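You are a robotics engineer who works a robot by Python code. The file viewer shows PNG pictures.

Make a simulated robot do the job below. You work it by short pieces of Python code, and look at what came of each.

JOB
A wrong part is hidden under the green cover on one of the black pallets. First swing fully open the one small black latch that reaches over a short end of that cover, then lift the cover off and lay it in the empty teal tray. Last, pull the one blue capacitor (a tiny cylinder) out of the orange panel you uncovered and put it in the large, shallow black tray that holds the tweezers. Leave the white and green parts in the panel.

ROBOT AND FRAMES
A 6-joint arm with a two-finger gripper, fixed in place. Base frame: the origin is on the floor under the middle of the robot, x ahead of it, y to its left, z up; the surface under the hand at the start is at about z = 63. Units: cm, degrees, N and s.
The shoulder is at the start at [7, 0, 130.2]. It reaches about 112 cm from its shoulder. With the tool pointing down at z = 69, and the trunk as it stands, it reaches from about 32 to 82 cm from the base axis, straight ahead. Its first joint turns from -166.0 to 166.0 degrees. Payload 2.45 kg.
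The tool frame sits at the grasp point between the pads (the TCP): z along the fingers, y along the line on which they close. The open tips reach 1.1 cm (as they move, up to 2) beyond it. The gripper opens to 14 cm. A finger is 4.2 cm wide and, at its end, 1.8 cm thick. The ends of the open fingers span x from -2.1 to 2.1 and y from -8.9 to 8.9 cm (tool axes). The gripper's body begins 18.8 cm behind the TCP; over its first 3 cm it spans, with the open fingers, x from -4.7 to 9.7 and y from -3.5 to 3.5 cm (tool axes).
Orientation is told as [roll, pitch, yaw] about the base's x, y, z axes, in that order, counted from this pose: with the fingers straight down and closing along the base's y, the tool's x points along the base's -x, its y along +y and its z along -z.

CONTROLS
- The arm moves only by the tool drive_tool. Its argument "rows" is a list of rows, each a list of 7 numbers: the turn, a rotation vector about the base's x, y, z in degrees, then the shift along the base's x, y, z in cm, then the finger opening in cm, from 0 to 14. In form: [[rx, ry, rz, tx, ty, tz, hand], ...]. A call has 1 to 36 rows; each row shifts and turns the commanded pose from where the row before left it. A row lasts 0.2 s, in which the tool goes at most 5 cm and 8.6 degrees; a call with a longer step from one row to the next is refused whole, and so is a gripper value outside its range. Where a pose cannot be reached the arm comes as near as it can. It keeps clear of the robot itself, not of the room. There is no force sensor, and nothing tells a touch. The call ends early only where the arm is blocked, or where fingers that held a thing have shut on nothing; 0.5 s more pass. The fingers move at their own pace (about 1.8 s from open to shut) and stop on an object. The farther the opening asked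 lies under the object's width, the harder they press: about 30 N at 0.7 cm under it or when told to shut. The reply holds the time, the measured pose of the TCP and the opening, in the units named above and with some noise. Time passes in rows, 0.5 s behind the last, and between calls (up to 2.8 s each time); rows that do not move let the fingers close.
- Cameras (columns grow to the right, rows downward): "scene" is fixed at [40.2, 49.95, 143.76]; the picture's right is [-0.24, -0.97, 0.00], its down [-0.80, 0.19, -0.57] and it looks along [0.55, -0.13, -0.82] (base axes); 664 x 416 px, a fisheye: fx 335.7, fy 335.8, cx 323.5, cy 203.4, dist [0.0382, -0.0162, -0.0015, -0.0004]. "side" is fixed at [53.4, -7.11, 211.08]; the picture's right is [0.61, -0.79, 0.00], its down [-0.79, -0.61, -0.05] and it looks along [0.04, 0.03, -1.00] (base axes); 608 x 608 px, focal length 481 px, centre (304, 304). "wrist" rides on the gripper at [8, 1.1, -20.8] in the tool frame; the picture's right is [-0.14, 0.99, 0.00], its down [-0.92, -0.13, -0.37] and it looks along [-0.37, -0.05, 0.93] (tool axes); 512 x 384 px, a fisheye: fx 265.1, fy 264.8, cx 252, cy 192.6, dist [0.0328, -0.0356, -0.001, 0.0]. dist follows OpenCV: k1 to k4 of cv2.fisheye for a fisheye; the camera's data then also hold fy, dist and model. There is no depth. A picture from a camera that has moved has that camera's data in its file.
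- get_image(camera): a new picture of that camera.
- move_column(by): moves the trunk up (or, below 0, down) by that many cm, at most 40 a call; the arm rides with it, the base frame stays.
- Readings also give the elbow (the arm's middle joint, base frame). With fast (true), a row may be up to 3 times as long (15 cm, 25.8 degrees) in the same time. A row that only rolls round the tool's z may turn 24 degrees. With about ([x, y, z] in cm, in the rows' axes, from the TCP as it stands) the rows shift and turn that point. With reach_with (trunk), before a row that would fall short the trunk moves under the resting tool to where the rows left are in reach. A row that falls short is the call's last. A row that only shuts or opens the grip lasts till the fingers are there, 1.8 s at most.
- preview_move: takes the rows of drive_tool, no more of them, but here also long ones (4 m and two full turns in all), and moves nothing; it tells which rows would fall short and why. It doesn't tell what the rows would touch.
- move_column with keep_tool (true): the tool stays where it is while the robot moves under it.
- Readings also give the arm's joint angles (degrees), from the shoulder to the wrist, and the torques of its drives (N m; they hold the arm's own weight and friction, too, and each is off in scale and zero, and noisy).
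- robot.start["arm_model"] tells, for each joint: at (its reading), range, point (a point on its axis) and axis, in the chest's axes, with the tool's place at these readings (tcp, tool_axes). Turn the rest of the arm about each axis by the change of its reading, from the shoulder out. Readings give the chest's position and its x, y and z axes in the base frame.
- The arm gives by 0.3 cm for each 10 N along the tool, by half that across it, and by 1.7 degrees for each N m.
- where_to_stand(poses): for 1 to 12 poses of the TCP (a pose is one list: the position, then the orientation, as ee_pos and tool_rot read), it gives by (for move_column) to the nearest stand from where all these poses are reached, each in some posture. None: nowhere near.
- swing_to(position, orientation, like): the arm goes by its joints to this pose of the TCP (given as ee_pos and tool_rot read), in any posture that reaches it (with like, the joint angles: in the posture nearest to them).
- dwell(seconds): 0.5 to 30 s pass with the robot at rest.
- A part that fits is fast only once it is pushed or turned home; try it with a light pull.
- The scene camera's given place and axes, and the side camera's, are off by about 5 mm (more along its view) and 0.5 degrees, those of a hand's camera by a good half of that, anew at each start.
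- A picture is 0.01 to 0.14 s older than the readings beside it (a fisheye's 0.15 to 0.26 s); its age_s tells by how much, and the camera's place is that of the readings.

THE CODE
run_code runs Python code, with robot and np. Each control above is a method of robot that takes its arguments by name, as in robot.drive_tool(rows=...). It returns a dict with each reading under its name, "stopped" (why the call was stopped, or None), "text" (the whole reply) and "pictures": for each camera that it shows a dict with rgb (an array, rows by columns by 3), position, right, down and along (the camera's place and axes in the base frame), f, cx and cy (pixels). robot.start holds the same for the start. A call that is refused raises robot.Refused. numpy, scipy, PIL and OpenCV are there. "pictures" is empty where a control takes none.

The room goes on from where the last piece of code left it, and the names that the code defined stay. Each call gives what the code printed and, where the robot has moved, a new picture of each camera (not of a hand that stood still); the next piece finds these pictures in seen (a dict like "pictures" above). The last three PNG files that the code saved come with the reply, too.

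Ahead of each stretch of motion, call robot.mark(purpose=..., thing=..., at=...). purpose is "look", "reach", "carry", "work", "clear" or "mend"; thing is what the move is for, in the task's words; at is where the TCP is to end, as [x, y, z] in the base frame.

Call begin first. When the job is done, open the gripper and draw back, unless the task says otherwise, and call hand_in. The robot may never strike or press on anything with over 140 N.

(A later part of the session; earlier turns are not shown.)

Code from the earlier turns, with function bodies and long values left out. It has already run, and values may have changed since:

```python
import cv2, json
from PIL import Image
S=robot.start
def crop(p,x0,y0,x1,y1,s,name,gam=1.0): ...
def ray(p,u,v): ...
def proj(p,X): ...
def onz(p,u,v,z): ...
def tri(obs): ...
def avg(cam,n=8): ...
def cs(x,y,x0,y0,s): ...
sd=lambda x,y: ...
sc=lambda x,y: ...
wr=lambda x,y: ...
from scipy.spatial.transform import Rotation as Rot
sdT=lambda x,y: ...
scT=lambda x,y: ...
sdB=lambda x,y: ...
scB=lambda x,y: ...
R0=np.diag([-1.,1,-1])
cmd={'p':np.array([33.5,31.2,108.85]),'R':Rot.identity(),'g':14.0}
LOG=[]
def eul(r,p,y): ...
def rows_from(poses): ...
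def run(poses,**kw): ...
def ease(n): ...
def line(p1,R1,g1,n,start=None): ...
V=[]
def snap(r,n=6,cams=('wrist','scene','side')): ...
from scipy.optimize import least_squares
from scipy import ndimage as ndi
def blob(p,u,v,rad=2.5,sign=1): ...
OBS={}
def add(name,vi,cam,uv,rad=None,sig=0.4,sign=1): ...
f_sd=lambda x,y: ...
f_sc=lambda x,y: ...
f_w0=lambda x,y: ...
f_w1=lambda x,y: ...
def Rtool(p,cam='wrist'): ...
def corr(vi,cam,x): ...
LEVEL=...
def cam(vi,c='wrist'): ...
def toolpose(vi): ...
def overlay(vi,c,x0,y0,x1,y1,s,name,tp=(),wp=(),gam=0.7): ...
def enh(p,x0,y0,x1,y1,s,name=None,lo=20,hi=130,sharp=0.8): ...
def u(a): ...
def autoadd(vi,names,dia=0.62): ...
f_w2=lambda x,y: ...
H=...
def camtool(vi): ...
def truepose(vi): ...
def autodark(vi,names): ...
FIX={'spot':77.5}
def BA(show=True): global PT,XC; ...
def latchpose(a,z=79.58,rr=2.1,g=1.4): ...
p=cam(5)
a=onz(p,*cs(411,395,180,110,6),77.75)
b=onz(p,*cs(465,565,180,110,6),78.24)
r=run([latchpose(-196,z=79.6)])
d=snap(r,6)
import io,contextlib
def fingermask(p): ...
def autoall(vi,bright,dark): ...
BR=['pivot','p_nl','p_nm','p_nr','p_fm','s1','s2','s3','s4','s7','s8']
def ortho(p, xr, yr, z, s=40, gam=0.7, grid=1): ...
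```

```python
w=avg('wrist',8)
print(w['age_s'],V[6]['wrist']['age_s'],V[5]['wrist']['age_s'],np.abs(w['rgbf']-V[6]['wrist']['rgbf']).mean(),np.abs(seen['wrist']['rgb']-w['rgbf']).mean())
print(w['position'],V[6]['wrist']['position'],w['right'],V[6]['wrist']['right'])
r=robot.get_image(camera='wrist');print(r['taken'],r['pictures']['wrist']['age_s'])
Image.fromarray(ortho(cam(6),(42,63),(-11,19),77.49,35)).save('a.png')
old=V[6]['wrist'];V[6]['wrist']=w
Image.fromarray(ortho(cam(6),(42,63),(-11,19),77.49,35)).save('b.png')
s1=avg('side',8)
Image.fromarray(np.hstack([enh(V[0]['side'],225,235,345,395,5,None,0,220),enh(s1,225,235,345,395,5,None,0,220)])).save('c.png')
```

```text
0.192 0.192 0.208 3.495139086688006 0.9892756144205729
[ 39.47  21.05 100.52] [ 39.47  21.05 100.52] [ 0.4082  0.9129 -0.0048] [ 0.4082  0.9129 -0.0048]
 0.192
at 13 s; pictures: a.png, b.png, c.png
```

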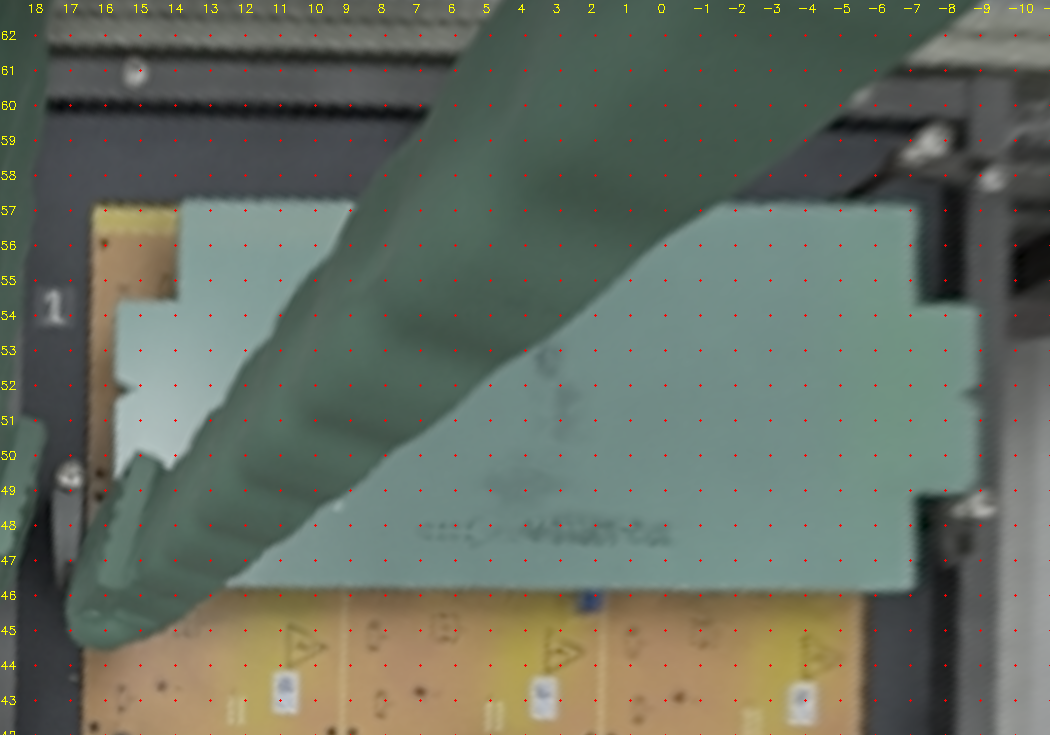

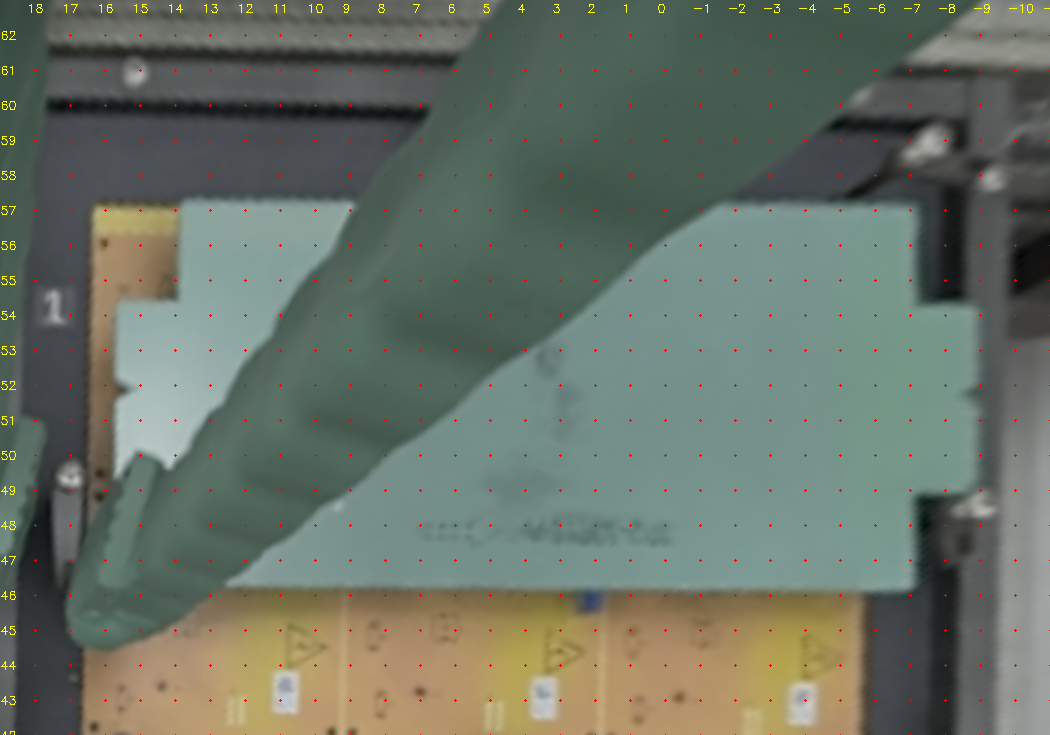

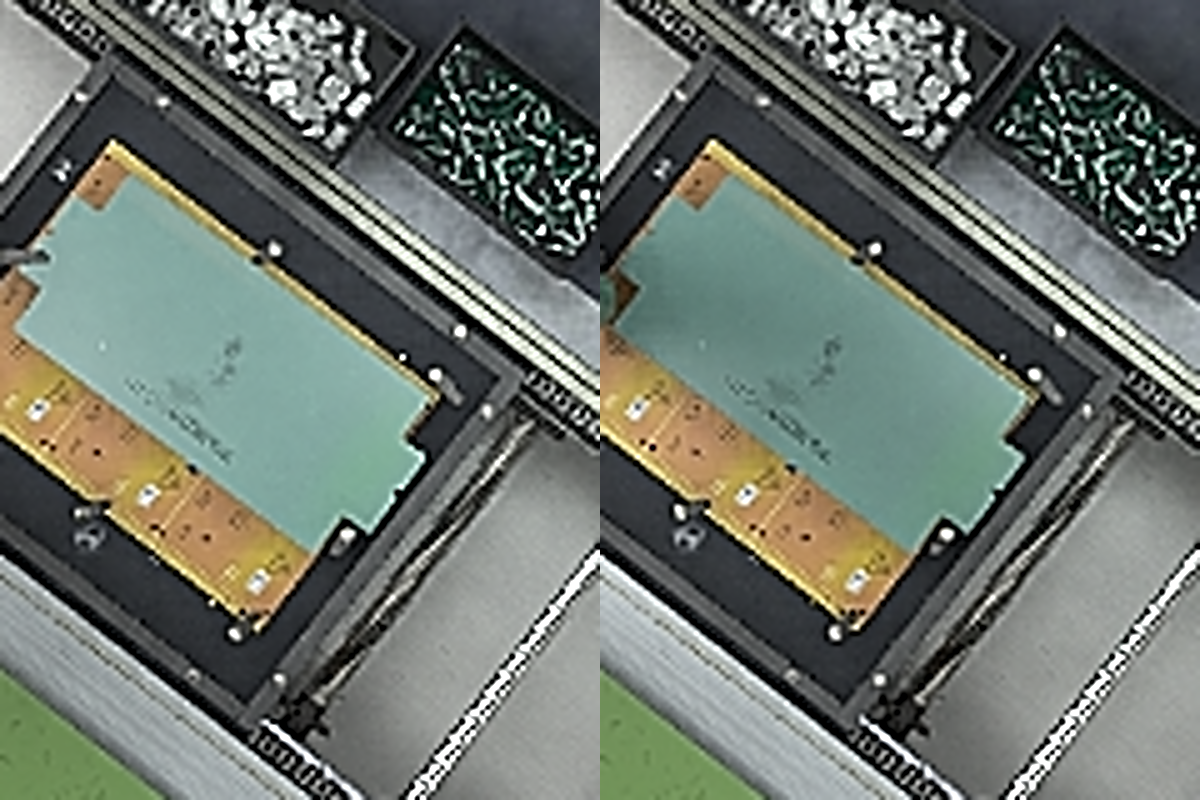

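```python
def step(vi,f):
    a,b=V[vi-1]['cmd'],V[vi]['cmd'];return np.r_[(b['p']-a['p'])*f,(b['R']*a['R'].inv()).as_rotvec(degrees=True)*f]
def arcstep(a0,a1): return np.r_[2.1*(u(a1)-u(a0)),0,0,a1-a0]
STEP={0:np.zeros(6),1:step(1,1-ease(14)[-2]),2:step(2,1-ease(8)[-2]),3:step(3,1-ease(6)[-2])*0.5,4:arcstep(-75,-81),5:arcstep(-81-112*ease(17)[-2],-193),6:arcstep(-193,-196)}
NP=7
def perr(vi,x):
    if len(x)<18+NP*(vi+1): return np.zeros(6)
    e=x[18+NP*vi:18+NP*(vi+1)];return e[:6]-(0.3+e[6])*STEP.get(vi,np.zeros(6))
def corr(vi,cam,x):
    p=V[vi][cam];q=dict(p)
    M=np.stack([p['right'],p['down'],p['along']],1);pos=np.array(p['position'],float)
    o={'side':0,'scene':6,'wrist':12}[cam]
    pos=pos+M@x[o:o+3];M=M@Rot.from_rotvec(x[o+3:o+6],degrees=True).as_matrix()
    if cam=='wrist':
        e=perr(vi,x);t=np.array(V[vi]['r']['ee_pos']);E=Rot.from_rotvec(e[3:],degrees=True).as_matrix()
        pos=t+E@(pos-t)+e[:3];M=E@M
    q['position']=pos;q['right'],q['down'],q['along']=M.T
    return q
def truepose(vi):
    t,R=toolpose(vi);e=perr(vi,XC);return t+e[:3],Rot.from_rotvec(e[3:],degrees=True).as_matrix()@R
def BA(show=True):
    global XC,PT
    names=sorted({k[0] for k in OBS});names=[n for n in names if sum(k[0]==n for k in OBS)>1]
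    nc=18+NP*len(V)
    X0=np.array([tri([(V[k[1]][k[2]],*OBS[k][0]) for k in OBS if k[0]==n])[0] for n in names])
    sg=np.array([.4,.4,.7,.35,.35,.35]*2+[.22,.22,.3,.2,.2,.2]+[.04,.04,.04,.12,.12,.12,.25]*len(V))
    groups={}
    for k in OBS:
        if k[0] in names: groups.setdefault(k[1:],[]).append(k)
    G=[(vi,c,[names.index(k[0]) for k in ks],np.array([OBS[k][0] for k in ks]),np.array([OBS[k][1] for k in ks])[:,None]) for (vi,c),ks in groups.items()]
    LI=[[names.index(n) for n in L if n in names] for L in LEVEL]
    def res(x):
        X=x[nc:].reshape(-1,3);out=[x[:nc]/sg]
        for vi,c,ii,uv,s in G: out.append(((proj(corr(vi,c,x[:nc]),X[ii])-uv)/s).ravel())
        for L in LI:
            z=X[L,2];out.append((z-z.mean())/0.03)
        for n,z in FIX.items(): out.append([(X[names.index(n),2]-z)/0.06])
        return np.concatenate(out)
    s=least_squares(res,np.r_[np.zeros(nc),X0.ravel()],loss='soft_l1',f_scale=2)
    cov=np.linalg.inv(s.jac.T@s.jac);sd_=np.sqrt(np.diag(cov))
    XC=s.x[:nc];PT=dict(zip(names,s.x[nc:].reshape(-1,3)))
    print('cams',XC[:18].round(2).reshape(3,6).tolist(),'rms',np.sqrt(np.mean(s.fun**2)).round(2));print(XC[18:].reshape(-1,NP).round(2))
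    for i,n in enumerate(names):
        if show is True or (show and n in show): print(n,PT[n].round(2),sd_[nc+3*i:nc+3*i+3].round(2))
    for k in OBS:
        if k[0] in names:
            e=proj(corr(k[1],k[2],XC),PT[k[0]])[0]-OBS[k][0]
            if np.linalg.norm(e)>1.0: print('big',k,e.round(2))
for k in list(OBS):
    if k[1] in(4,5): del OBS[k]
with contextlib.redirect_stdout(io.StringIO()): BA(False)
def coarse(vi,bright,dark):
    global XC
    g=V[vi]['wrist']['rgbf'].mean(2);dog=ndi.gaussian_filter(g,1.5)-ndi.gaussian_filter(g,4)
    m=ndi.binary_dilation(ndi.binary_opening(fingermask(V[vi]['wrist']),iterations=2),iterations=5);dog[m]=0
    X=np.array([PT[n] for n in bright+dark]);sgn=np.array([1]*len(bright)+[-2]*len(dark));best=(-1e9,None)
    o=18+NP*vi
    for a in np.arange(-3,3.01,.25):
        for dx in np.arange(-.4,.41,.1):
            for dy in np.arange(-.4,.41,.1):
                x=XC.copy();x[o:o+7]=[dx,dy,0,0,0,a,0];uv=proj(corr(vi,'wrist',x),X)
                sc_=(ndi.map_coordinates(dog,uv.T[::-1],order=1)*sgn).sum()
                if sc_>best[0]: best=(sc_,x)
    XC=best[1];print(vi,XC[o:o+7].round(2));autoall(vi,bright,dark)
for vi in(4,5,6): coarse(vi,BR,list(H))
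BA()
```

```text
4 [-0.  -0.1  0.   0.   0.   0.5  0. ]
5 [ 0.1 -0.   0.   0.   0.   1.5  0. ]
6 [ 0.1  -0.1   0.    0.    0.    0.25  0.  ]
cams [[0.04, 0.06, -0.33, -0.44, 0.2, -0.01], [0.17, 0.34, 0.93, -0.6, 0.05, 0.21], [-0.19, 0.32, -0.3, -0.21, 0.06, 0.09]] rms 0.67
[[-0.01 -0.    0.01 -0.07  0.08  0.02 -0.  ]
 [ 0.01 -0.   -0.01  0.01  0.   -0.02 -0.32]
 [ 0.01  0.07 -0.09  0.15 -0.09 -0.13 -0.3 ]
 [-0.02  0.01  0.06  0.03  0.07  0.07  0.36]
 [-0.   -0.1   0.02 -0.06  0.04  0.01  0.07]
 [ 0.03  0.1   0.04  0.04 -0.05  0.04  0.33]
 [-0.01 -0.08 -0.03  0.13 -0.02 -0.01  0.08]]
b1 [78.86 60.1  79.19] [0.17 0.16 0.2 ]
b2 [93.54 47.93 79.19] [0.19 0.16 0.2 ]
b3 [75.72 26.62 79.19] [0.12 0.11 0.2 ]
bdot [79.25 40.04 76.93] [0.13 0.11 0.16]
cov_fl [57.11 14.04 77.51] [0.05 0.05 0.07]
cov_fr [57.48 -6.97 77.5 ] [0.11 0.11 0.07]
cov_nl [46.3  13.84 77.5 ] [0.05 0.06 0.07]
cov_nr [46.52 -7.03 77.49] [0.09 0.1  0.07]
h1 [57.04 15.88 76.03] [0.04 0.04 0.09]
h2 [42.34  8.72 76.04] [0.04 0.04 0.09]
h3 [42.34  8.09 76.03] [0.04 0.05 0.09]
h4 [42.32  0.89 76.03] [0.06 0.06 0.09]
h5 [42.31  0.24 76.02] [0.06 0.06 0.09]
h6 [43.62  6.05 76.03] [0.04 0.05 0.09]
h7 [43.65 13.88 76.03] [0.03 0.04 0.09]
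h8 [43.59 -1.79 76.03] [0.06 0.07 0.09]
in_fl [54.42 14.01 77.48] [0.04 0.05 0.07]
in_nl [49.   13.94 77.49] [0.05 0.05 0.07]
ltip [50.52 14.86 77.95] [0.07 0.1  0.41]
p_fm [58.79  5.11 76.74] [0.05 0.06 0.09]
p_fr [58.59 -6.42 78.22] [0.09 0.11 0.15]
p_nl [40.56 15.56 76.75] [0.03 0.04 0.09]
p_nm [40.5   4.54 76.75] [0.05 0.05 0.09]
p_nr [40.45 -6.38 76.74] [0.07 0.08 0.09]
p_r [48.62 -7.94 78.18] [0.09 0.11 0.16]
pan_fl [58.15 16.26 76.04] [0.05 0.05 0.09]
pan_nl [41.25 16.29 76.03] [0.05 0.06 0.09]
pivot [48.95 17.13 78.33] [0.03 0.03 0.09]
s1 [39.84 19.03 76.78] [0.03 0.04 0.09]
s2 [58.89 18.96 76.79] [0.04 0.05 0.09]
s3 [61.46 15.16 76.77] [0.04 0.05 0.09]
s4 [37.22 15.17 76.75] [0.04 0.04 0.09]
s5 [61.43 -5.99 76.78] [0.1  0.1  0.09]
s6 [58.86 -9.94 76.79] [0.1  0.1  0.09]
s7 [39.97 -9.95 76.86] [0.09 0.09 0.09]
s8 [37.17 -5.94 76.76] [0.08 0.08 0.09]
spot [48.63  9.35 77.49] [0.04 0.04 0.06]
t1 [ 81.51 -29.19  78.97] [0.18 0.2  0.24]
t2 [ 96.23 -52.75  78.97] [0.26 0.28 0.24]
t3 [ 83.56 -60.75  78.97] [0.25 0.29 0.24]
t4 [ 68.73 -37.22  78.97] [0.18 0.21 0.24]
tab_fl [54.38 15.72 77.5 ] [0.05 0.06 0.07]
big ('cov_fr', 0, 'side') [ 0.32 -1.16]
big ('s7', 5, 'wrist') [ 0.98 -1.16]
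big ('s7', 6, 'wrist') [ 0.57 -0.99]
at 13 s; pictures: none, as the robot has not moved
```

```python
AM=S['arm_model'];JI=[0,1,3,4,5,6]
def fk(q,chest=np.array([3.93,-0.05,130.13])):
    R=np.eye(3);t=np.zeros(3);pts=[]
    for j in range(7):
        ax=np.array(AM['axis'][j]);pt=np.array(AM['point'][j]);pts.append(R@pt+t+chest)
        if j==2: continue
        Rj=Rot.from_rotvec(ax/np.linalg.norm(ax)*(q[j]-AM['at'][j]),degrees=True).as_matrix()
        t=t+R@(pt-Rj@pt);R=R@Rj
    return R@np.array(AM['tcp'])+t+chest,R@np.array(AM['tool_axes']).T,pts
def ik(p,Rr,q0,chest=np.array([3.93,-0.05,130.13])):
    def f(x):
        q=np.zeros(7);q[JI]=x;t,R,_=fk(q,chest)
        return np.r_[t-p,30*Rot.from_matrix(R@(Rr.as_matrix()@R0).T).as_rotvec(),1e-4*(x-np.array(q0)[JI])]
    s=least_squares(f,np.array(q0)[JI]);q=np.zeros(7);q[JI]=s.x;return q,np.linalg.norm(s.fun[:6])
def jpath(poses,q0=None,**kw):
    q=q0 if q0 is not None else LOG[-1][1]['joint angles']
    for p,Rr,g in poses:
        q,e=ik(np.array(p),Rr,q,**kw);print(np.round(p,1),round(g,1),q[JI].round(0),round(e,2))
    return q
def smooth(n):
    t=np.arange(1,n+1)/n;return 3*t**2-2*t**3
def sstep(t,a,b):
    t=np.clip((t-a)/(b-a),0,1);return 3*t**2-2*t**3
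LEAN=18
def Rcov(dyaw,lean=LEAN): return eul(0,0,dyaw)*eul(-lean,0,0)*eul(0,0,-90)
G=np.array([51.78,7.7,78.15])
# off the latch, then over to the cover
a=latchpose(-192,z=80.0);b=latchpose(-191,z=81.2)
path=[a,b]
n=14;p0=b[0];p1=G+[0,0.6,3.2]
for i in range(1,n+1):
    t=i/n;s=0.35*t+0.65*sstep(t,0,1)
    p=p0+(p1-p0)*sstep(t,0,1);p[2]+=3.0*np.sin(np.pi*t)*(1-0.5*t)
    yaw=-11+(-89.7+11)*s
    path.append((p,eul(-LEAN*sstep(t,0,1),0,0)*eul(0,0,yaw),1.4+(12.8-1.4)*min(1,t/0.75)))
q=jpath(path)
T=np.array([PT['t%d'%i] for i in(1,2,3,4)]);TC=T.mean(0);ax=(T[1]-T[0]+T[2]-T[3]);TA=np.degrees(np.arctan2(ax[1],ax[0]));print(TC,TA,np.linalg.norm(ax)/2,np.linalg.norm(T[0]-T[3]+T[1]-T[2])/2)
E=TC-4.25*u(TA)
q=jpath([(G,Rcov(0.3),10),(G+[0,0,8],Rcov(0.3),10),([62,-18,87],Rcov(15),10),([E[0],E[1],86],Rcov(TA+90),10),([E[0],E[1],78],Rcov(TA+90),10)],q)
print(robot.preview_move(rows=rows_from(path+[(G,Rcov(0.3),10),(G+[0,0,8],Rcov(0.3),10),([62,-18,87],Rcov(15),10),([E[0],E[1],86],Rcov(TA+90),10),([E[0],E[1],77],Rcov(TA+90),10)]))['text'])
print(np.linalg.norm(np.array(rows_from(path))[:,:3],axis=1).round(1))
```

```text
[47.  17.5 80. ] 1.4 [-24.  56. 119.  -0.   4.  36.] 0.0
[46.9 17.5 81.2] 1.4 [-24.  54. 120.  -0.   5.  35.] 0.0
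[47.  17.4 81.8] 2.5 [-24.  54. 121.  -2.   6.  40.] 0.0
[47.2 17.  82.4] 3.6 [-24.  53. 121.  -7.   7.  49.] 0.0
[47.5 16.4 82.9] 4.7 [-23.  52. 120. -13.   8.  60.] 0.0
[47.9 15.7 83.2] 5.7 [-23.  52. 120. -19.  10.  71.] 0.0
[48.4 14.8 83.5] 6.8 [-23.  52. 119. -24.  12.  83.] 0.0
[48.8 13.9 83.6] 7.9 [-23.  52. 118. -28.  14.  94.] 0.0
[49.4 12.9 83.5] 9.0 [-23.  53. 117. -32.  16. 104.] 0.0
[49.9 11.9 83.4] 10.1 [-23.  53. 116. -35.  18. 115.] 0.0
[50.4 11.  83.1] 11.2 [-23.  54. 115. -38.  19. 124.] 0.0
[50.8 10.1 82.8] 12.3 [-22.  55. 114. -40.  21. 133.] 0.0
[51.2  9.4 82.5] 12.8 [-22.  56. 113. -42.  22. 140.] 0.0
[51.5  8.8 82.1] 12.8 [-22.  57. 112. -43.  23. 147.] 0.0
[51.7  8.4 81.7] 12.8 [-22.  57. 112. -44.  24. 152.] 0.0
[51.8  8.3 81.4] 12.8 [-22.  58. 111. -45.  24. 155.] 0.0
[ 82.5060137  -44.97575784  78.96848468] -57.90055824745268 27.79545666345565 15.038816525777168
[51.8  7.7 78.2] 10 [-21.  62. 110. -49.  22. 159.] 0.0
[51.8  7.7 86.2] 10 [-21.  51. 115. -41.  26. 150.] 0.0
[ 62 -18  87] 10 [  9.  53. 106. -52.  21. 115.] 0.0
[ 80.2 -41.4  86. ] 10 [ 26.  78.  46. -14.  41.  42.] 0.0
[ 80.2 -41.4  78. ] 10 [ 26.  89.  35. -14.  41.  42.] 0.0
every row is in reach
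[4.  1.  2.7 4.1 5.3 6.2 6.9 7.4 7.7 7.7 7.4 6.9 6.2 5.3 4.1 2.7]
at 13 s; pictures: scene, wrist, side
```

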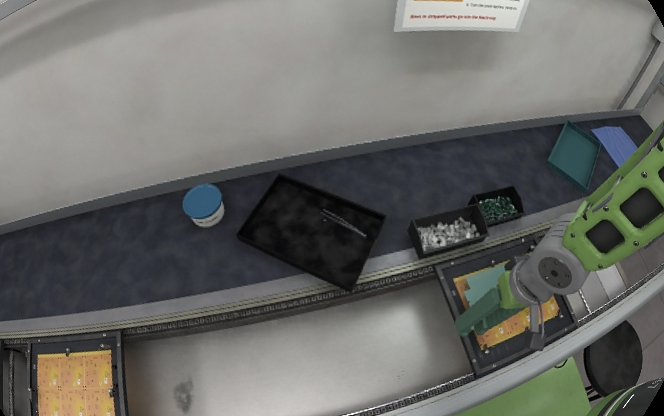

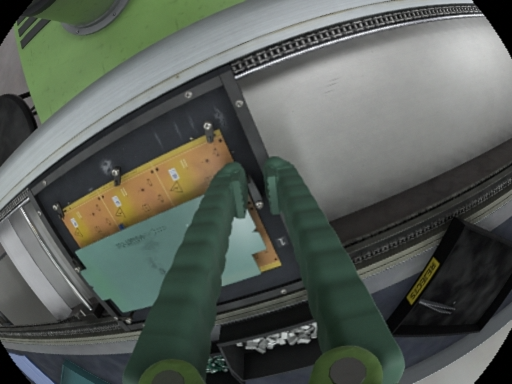

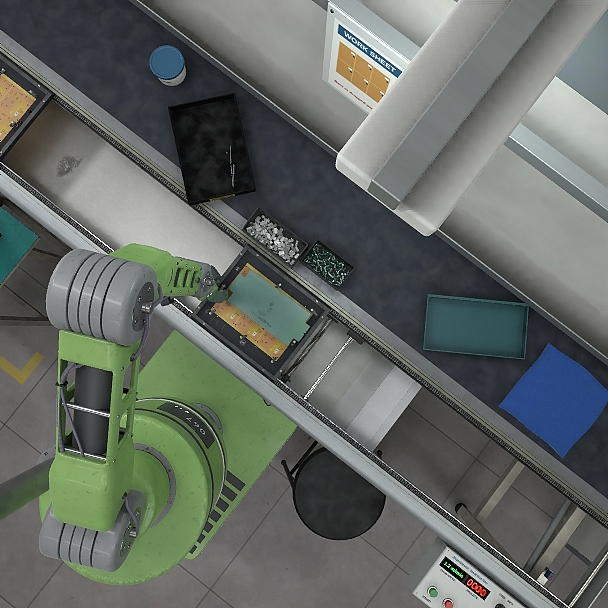

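```python
robot.mark(purpose='reach',thing='green cover',at=[float(v) for v in G])
r=run(path+[path[-1]])
d=snap(r,8);vi=len(V)-1
crop(d['wrist'],0,0,512,384,2,'a.png',0.7)
tp=[(x,y,z) for x,z in[(-2.1,0),(-1,1.3),(0,1.3),(1,1.3),(2.1,0)] for y in(-6.7,6.7)]
overlay(vi,'wrist',120,60,400,290,4,'b.png',tp,wp=list(PT.values()))
overlay(vi,'side',200,240,320,360,8,'c.png',tp)
```

```text
time: 16.4
ee_pos: [51.78, 8.31, 81.29]
tool_rot: [-0.2, -18.0, -89.6]
grip_width: 12.73
joint angles: [-22.1, 58.0, 0.0, 111.6, -44.4, 23.9, 154.6]
joint torques: [-0.15, -25.71, 0.38, -3.77, -0.17, 0.44, -0.02]
elbow: [41.85, 14.07, 149.03]
joints allow a turn about the tool's z of: [10.0, -330.0]
trunk travel left (down, up): [-11.2, 11.8]
chest position: [3.97, -0.02, 130.13]
chest axes: [[1.0, 0.0, -0.0003], [0.0, 1.0, -0.0002], [0.0003, 0.0002, 1.0]]
cmd [51.78  8.3  81.35] [ -0.1 -18.  -89.7] stopped None
at 16 s; pictures: scene, wrist, side, a.png, b.png, c.png
```

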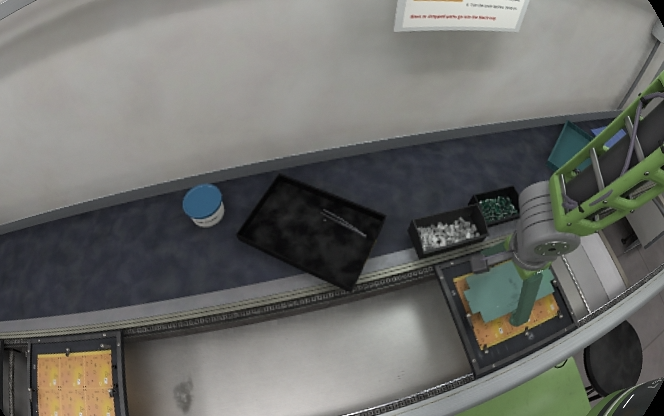

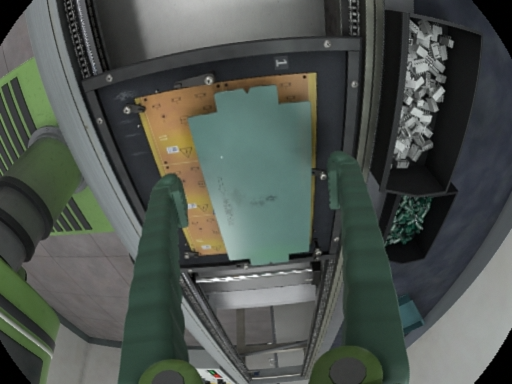

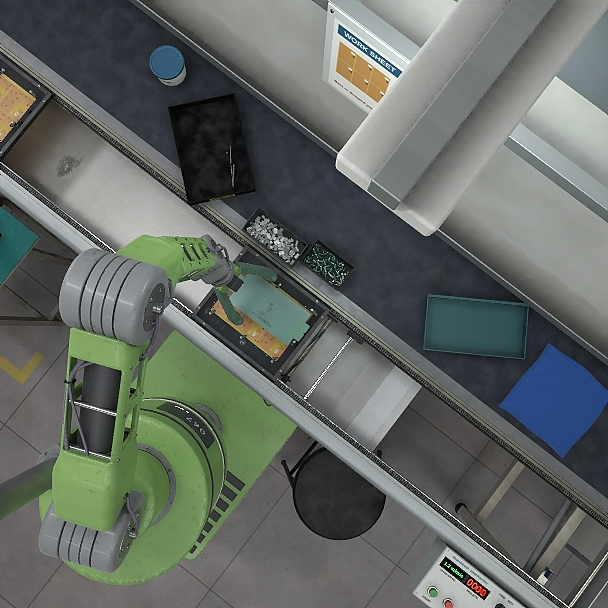

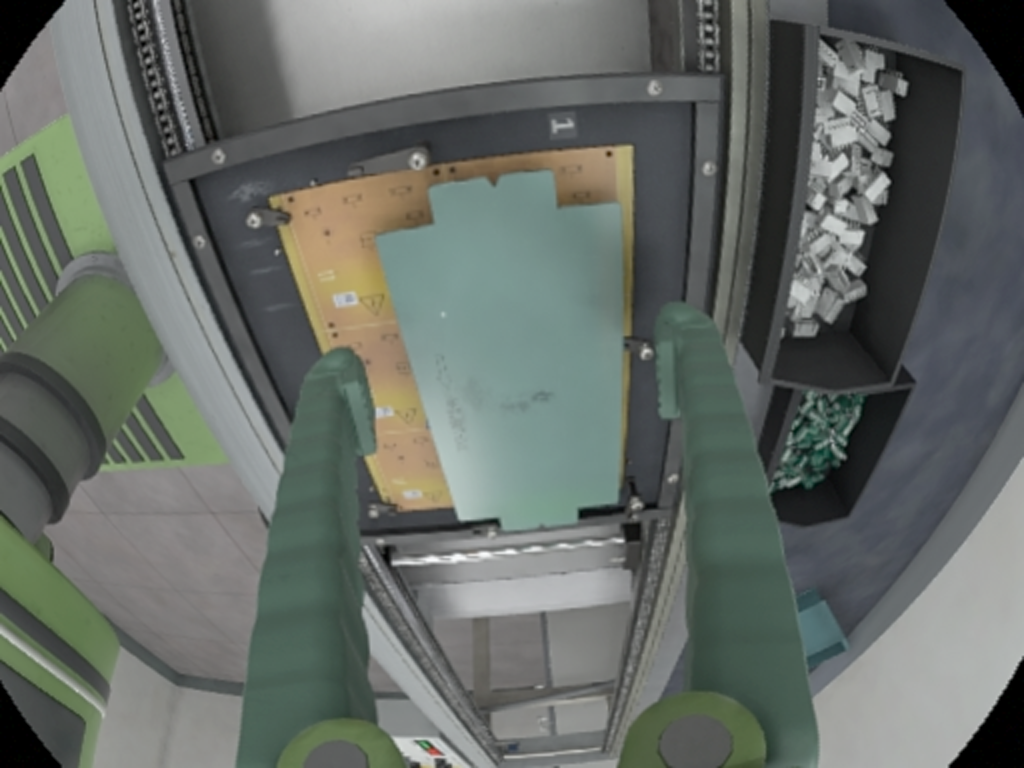

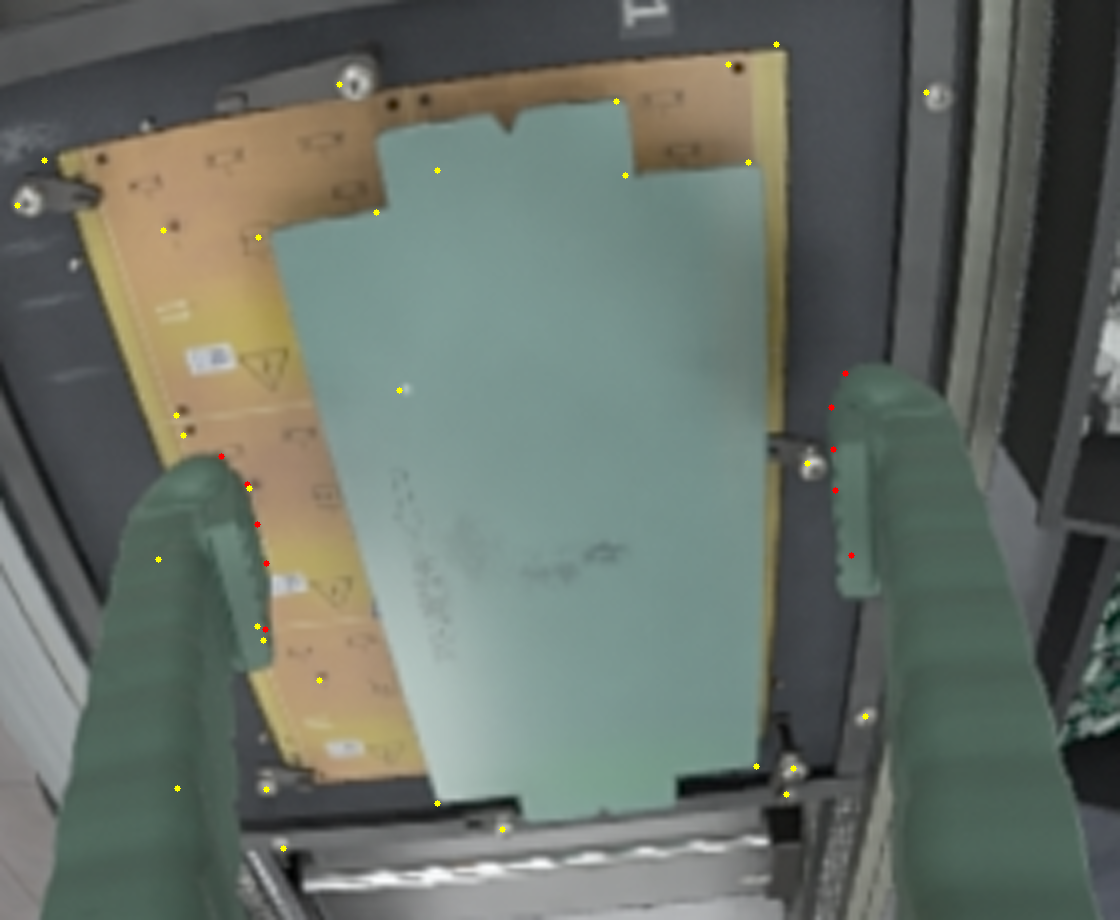

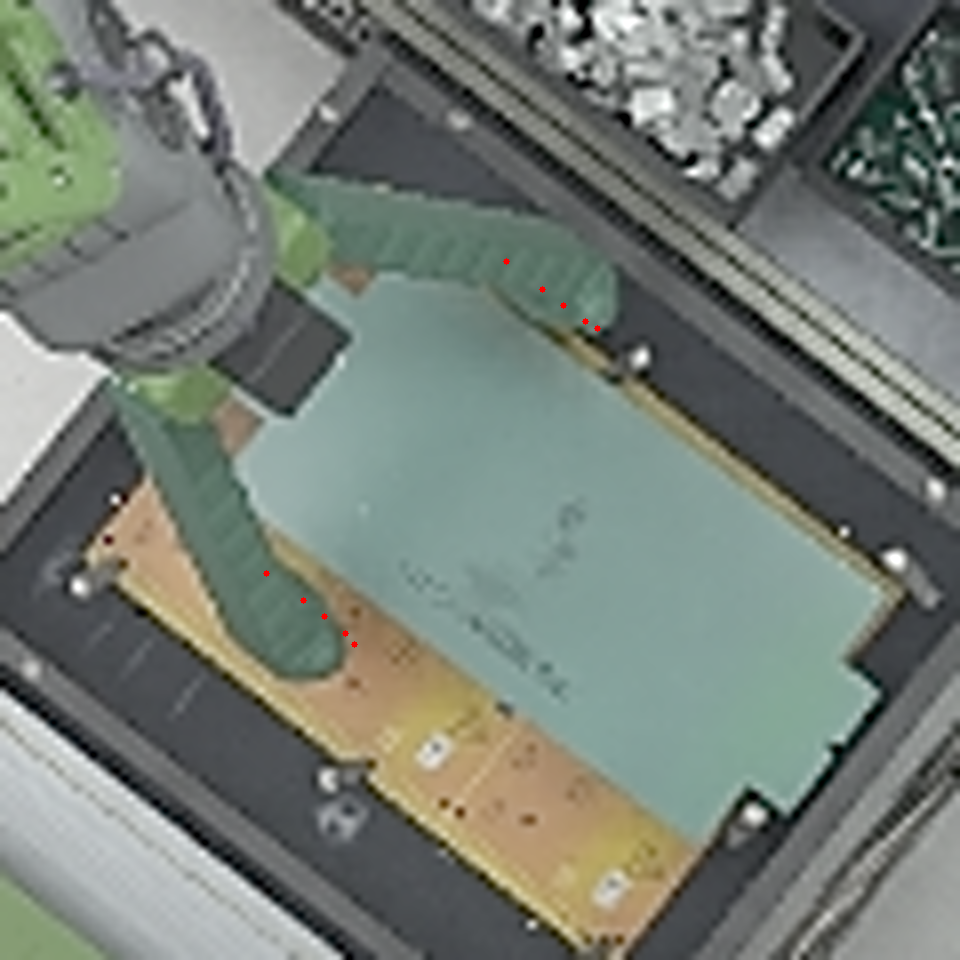

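```python
w=avg('wrist',8)
def shift(a,b,box):
    x0,y0,x1,y1=box;return np.round(cv2.phaseCorrelate(a['rgbf'][y0:y1,x0:x1].mean(2),b['rgbf'][y0:y1,x0:x1].mean(2))[0],2)
print(shift(w,V[7]['wrist'],(110,50,340,150)),blob(w,209,80,4),blob(V[7]['wrist'],209,80,4),blob(dict(rgbf=seen['wrist']['rgb'].astype(float)),209,80,4))
V[7]['wrist']=w
f7=lambda x,y:cs(x,y,120,60,4)
for n,uv,rad in[('pivot',(356,82),5.5),('p_nl',(27,202),4.5),('s3',(937,97),4.5),('p_fm',(812,466),4),('p_nr',(268,786),3),('spot',(405,389),2.5),('s5',(866,716),3),('p_r',(503,827),2.7),('p_fr',(793,772),3)]: add(n,7,'wrist',f7(*uv),rad)
for n,uv in[('s1',(218,157)),('s2',(654,88)),('s4',(199,242))]: add(n,7,'wrist',cs(*uv,0,0,2),4.8)
for n,uv in[('h1',(738,67)),('h7',(174,226)),('h2',(182,410)),('h3',(190,430)),('h6',(254,484)),('h8',(322,677))]: add(n,7,'wrist',f7(*uv),2.3,sign=-1)
for n,uv in[('cov_nl',(271,232)),('cov_fl',(763,166)),('in_fl',(636,177)),('in_nl',(387,207)),('tab_fl',(628,100)),('pan_fl',(787,49)),('pan_nl',(57,155)),('cov_nr',(438,803)),('cov_fr',(757,766))]: add(n,7,'wrist',f7(*uv))
BA(['pivot','spot','h1','cov_nl','cov_nr','cov_fl','cov_fr','t1','t2','t3','t4','p_fm'])
Image.fromarray(ortho(cam(7),(42,63),(-11,19),77.49,35)).save('a.png')
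```

```text
[ 0.02 -0.  ] (np.float64(208.6009618701724), np.float64(79.1175237046027)) (np.float64(208.60266398313462), np.float64(79.12740557099475)) (np.float64(208.59897280104732), np.float64(79.15723529066204))
cams [[0.05, 0.05, -0.53, -0.42, 0.23, -0.12], [0.12, 0.28, 0.83, -0.63, 0.01, 0.11], [-0.27, 0.36, -0.38, -0.15, 0.15, -0.09]] rms 0.81
[[-0.02  0.    0.01 -0.09  0.05 -0.03 -0.  ]
 [ 0.01 -0.   -0.02  0.01 -0.   -0.03 -0.3 ]
 [ 0.01  0.04 -0.11  0.17 -0.08 -0.2  -0.3 ]
 [-0.02 -0.02  0.04  0.03  0.08  0.01  0.25]
 [-0.01 -0.11 -0.   -0.05  0.03  0.01  0.05]
 [ 0.07  0.12  0.02  0.05 -0.05  0.04  0.31]
 [ 0.03 -0.06 -0.04  0.13 -0.03 -0.01  0.06]
 [-0.08  0.03  0.09  0.07  0.06  0.52 -0.  ]]
cov_fl [57.21 14.03 77.52] [0.04 0.04 0.07]
cov_fr [57.61 -6.99 77.51] [0.08 0.09 0.07]
cov_nl [46.36 13.83 77.51] [0.04 0.04 0.07]
cov_nr [46.6  -7.12 77.51] [0.07 0.09 0.07]
h1 [57.09 15.88 76.04] [0.03 0.03 0.07]
p_fm [58.87  5.1  76.74] [0.04 0.04 0.08]
pivot [48.99 17.12 78.33] [0.02 0.02 0.08]
spot [48.67  9.32 77.5 ] [0.03 0.03 0.06]
t1 [ 81.68 -29.2   78.98] [0.17 0.18 0.23]
t2 [ 96.47 -52.78  78.98] [0.24 0.25 0.23]
t3 [ 83.79 -60.82  78.99] [0.23 0.26 0.23]
t4 [ 68.9  -37.27  78.98] [0.16 0.19 0.23]
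big ('cov_nl', 0, 'scene') [-1.03  0.01]
big ('cov_fr', 0, 'side') [ 0.37 -1.27]
big ('s7', 5, 'wrist') [ 0.95 -1.15]
big ('s7', 6, 'wrist') [ 0.53 -0.98]
big ('h6', 7, 'wrist') [ 2.63 -0.78]
at 16 s; pictures: a.png
```

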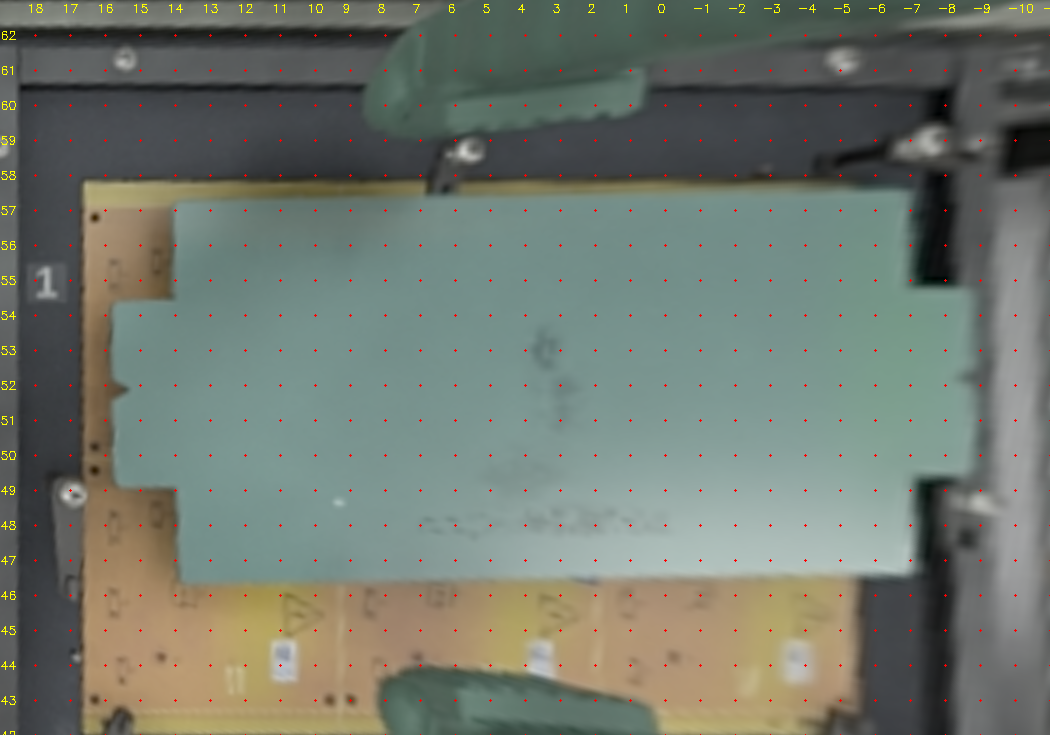

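```python
del OBS[('h6',7,'wrist')]
G=np.array([51.93,7.9,78.15]);RG=cmd['R']
p0=cmd['p'].copy()
path=[(p0+(G-p0)*s,RG,12.8-0.7*s) for s in smooth(5)]+[(G,RG,10.0),(G,RG,10.0)]
r=run(path)
d=snap(r,8);vi=len(V)-1
enh(d['wrist'],120,60,400,290,4,'a.png',0,200)
enh(d['scene'],475,265,565,345,10,'b.png',0,200)
```

```text
time: 18.6
ee_pos: [51.87, 8.14, 78.06]
tool_rot: [0.0, -18.1, -89.7]
grip_width: 11.01
joint angles: [-21.9, 62.4, 0.0, 109.2, -48.9, 22.6, 159.3]
joint torques: [0.13, -25.91, 0.25, -4.12, -0.18, 0.15, -0.12]
elbow: [42.97, 14.27, 146.23]
joints allow a turn about the tool's z of: [10.0, -330.0]
trunk travel left (down, up): [-11.2, 11.8]
chest position: [3.94, -0.04, 130.13]
chest axes: [[1.0, 0.0, 0.0], [0.0, 1.0, 0.0], [0.0, 0.0, 1.0]]
cmd [51.93  7.9  78.15] [ -0.1 -18.  -89.7] stopped None
at 19 s; pictures: scene, wrist, side, a.png, b.png
```

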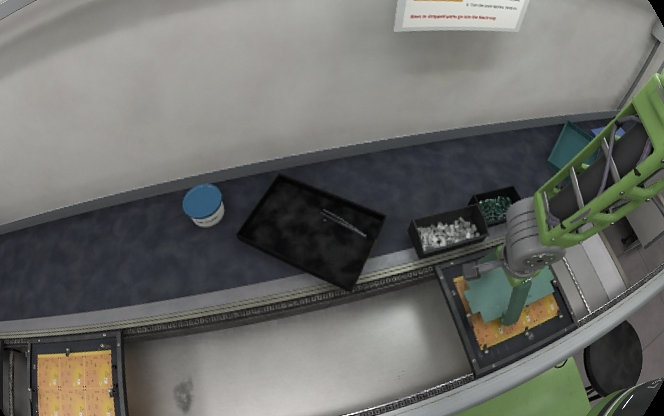

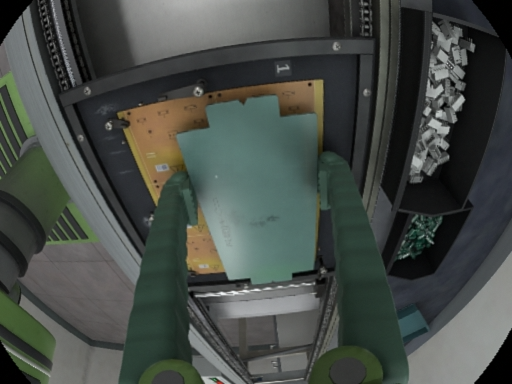

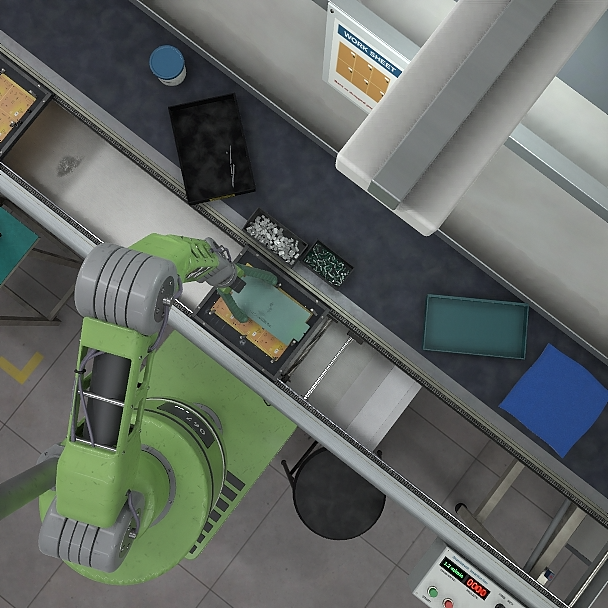

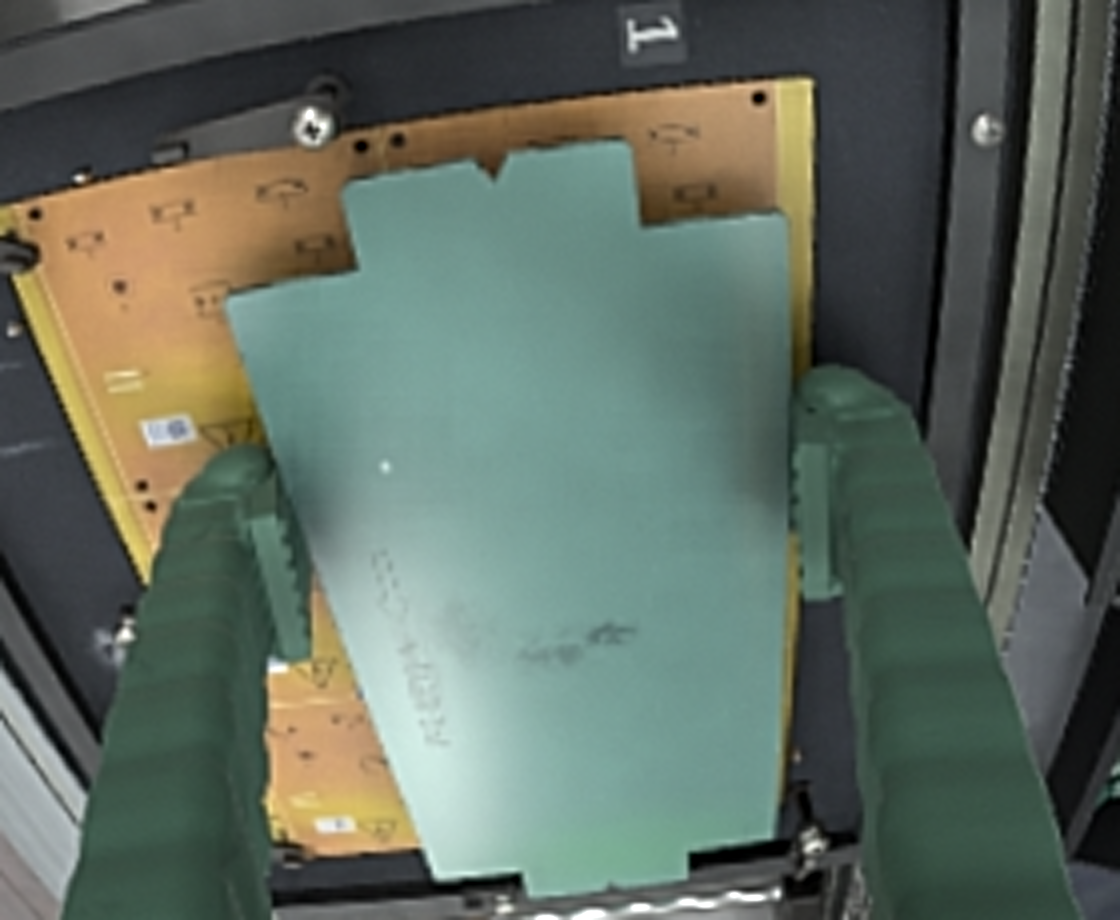

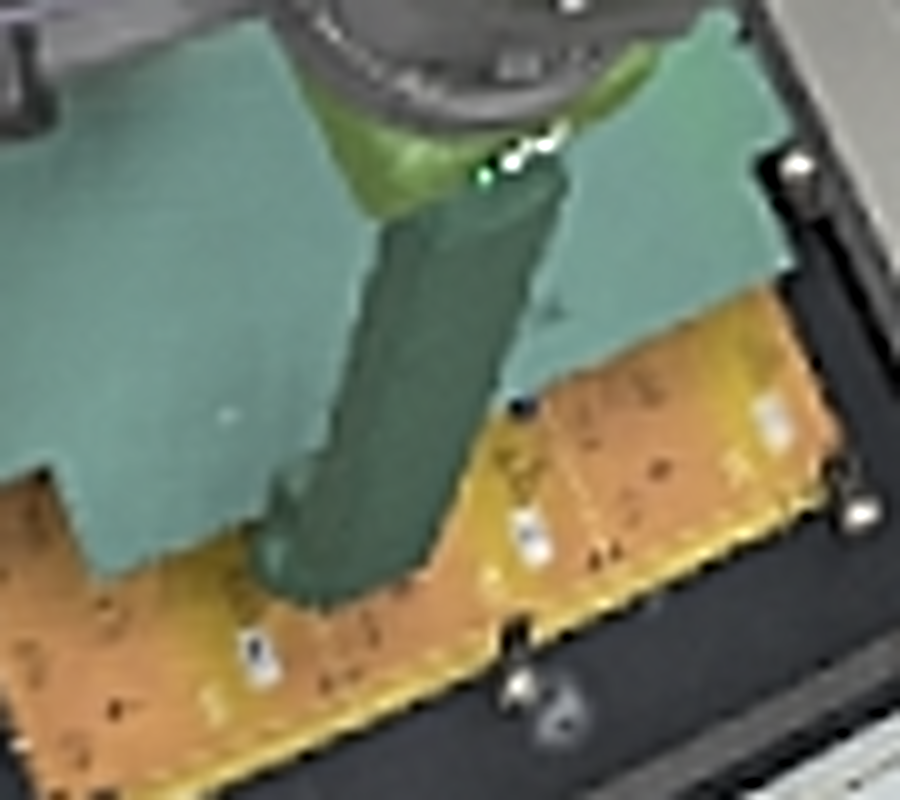

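```python
T=np.array([PT['t%d'%i] for i in(1,2,3,4)]);TC=T.mean(0);E=TC-4.6*u(TA)
robot.mark(purpose='carry',thing='green cover',at=[float(E[0]),float(E[1]),78.5])
path=[(G+[0,0,3.5*s],RG,10.0) for s in smooth(6)]
r=run(path)
d=snap(r,8);vi=len(V)-1
enh(d['wrist'],120,60,400,290,4,'a.png',0,200)
enh(d['scene'],425,225,595,385,6,'b.png',0,200)
enh(d['side'],185,235,345,395,6,'c.png',0,200)
```

```text
time: 20.3
ee_pos: [51.94, 7.94, 81.57]
tool_rot: [0.0, -18.0, -89.7]
grip_width: 11.01
joint angles: [-21.6, 57.7, 0.0, 111.6, -45.1, 24.0, 154.9]
joint torques: [0.53, -25.78, -0.05, -3.64, -0.2, 0.44, -0.08]
elbow: [41.79, 13.69, 149.06]
joints allow a turn about the tool's z of: [20.0, -320.0]
trunk travel left (down, up): [-11.2, 11.8]
chest position: [3.94, -0.04, 130.13]
chest axes: [[1.0, 0.0, 0.0], [0.0, 1.0, 0.0], [0.0, 0.0, 1.0]]
cmd [51.93  7.9  81.65] [ -0.1 -18.  -89.7] stopped None
at 20 s; pictures: scene, wrist, side, a.png, b.png, c.png
```

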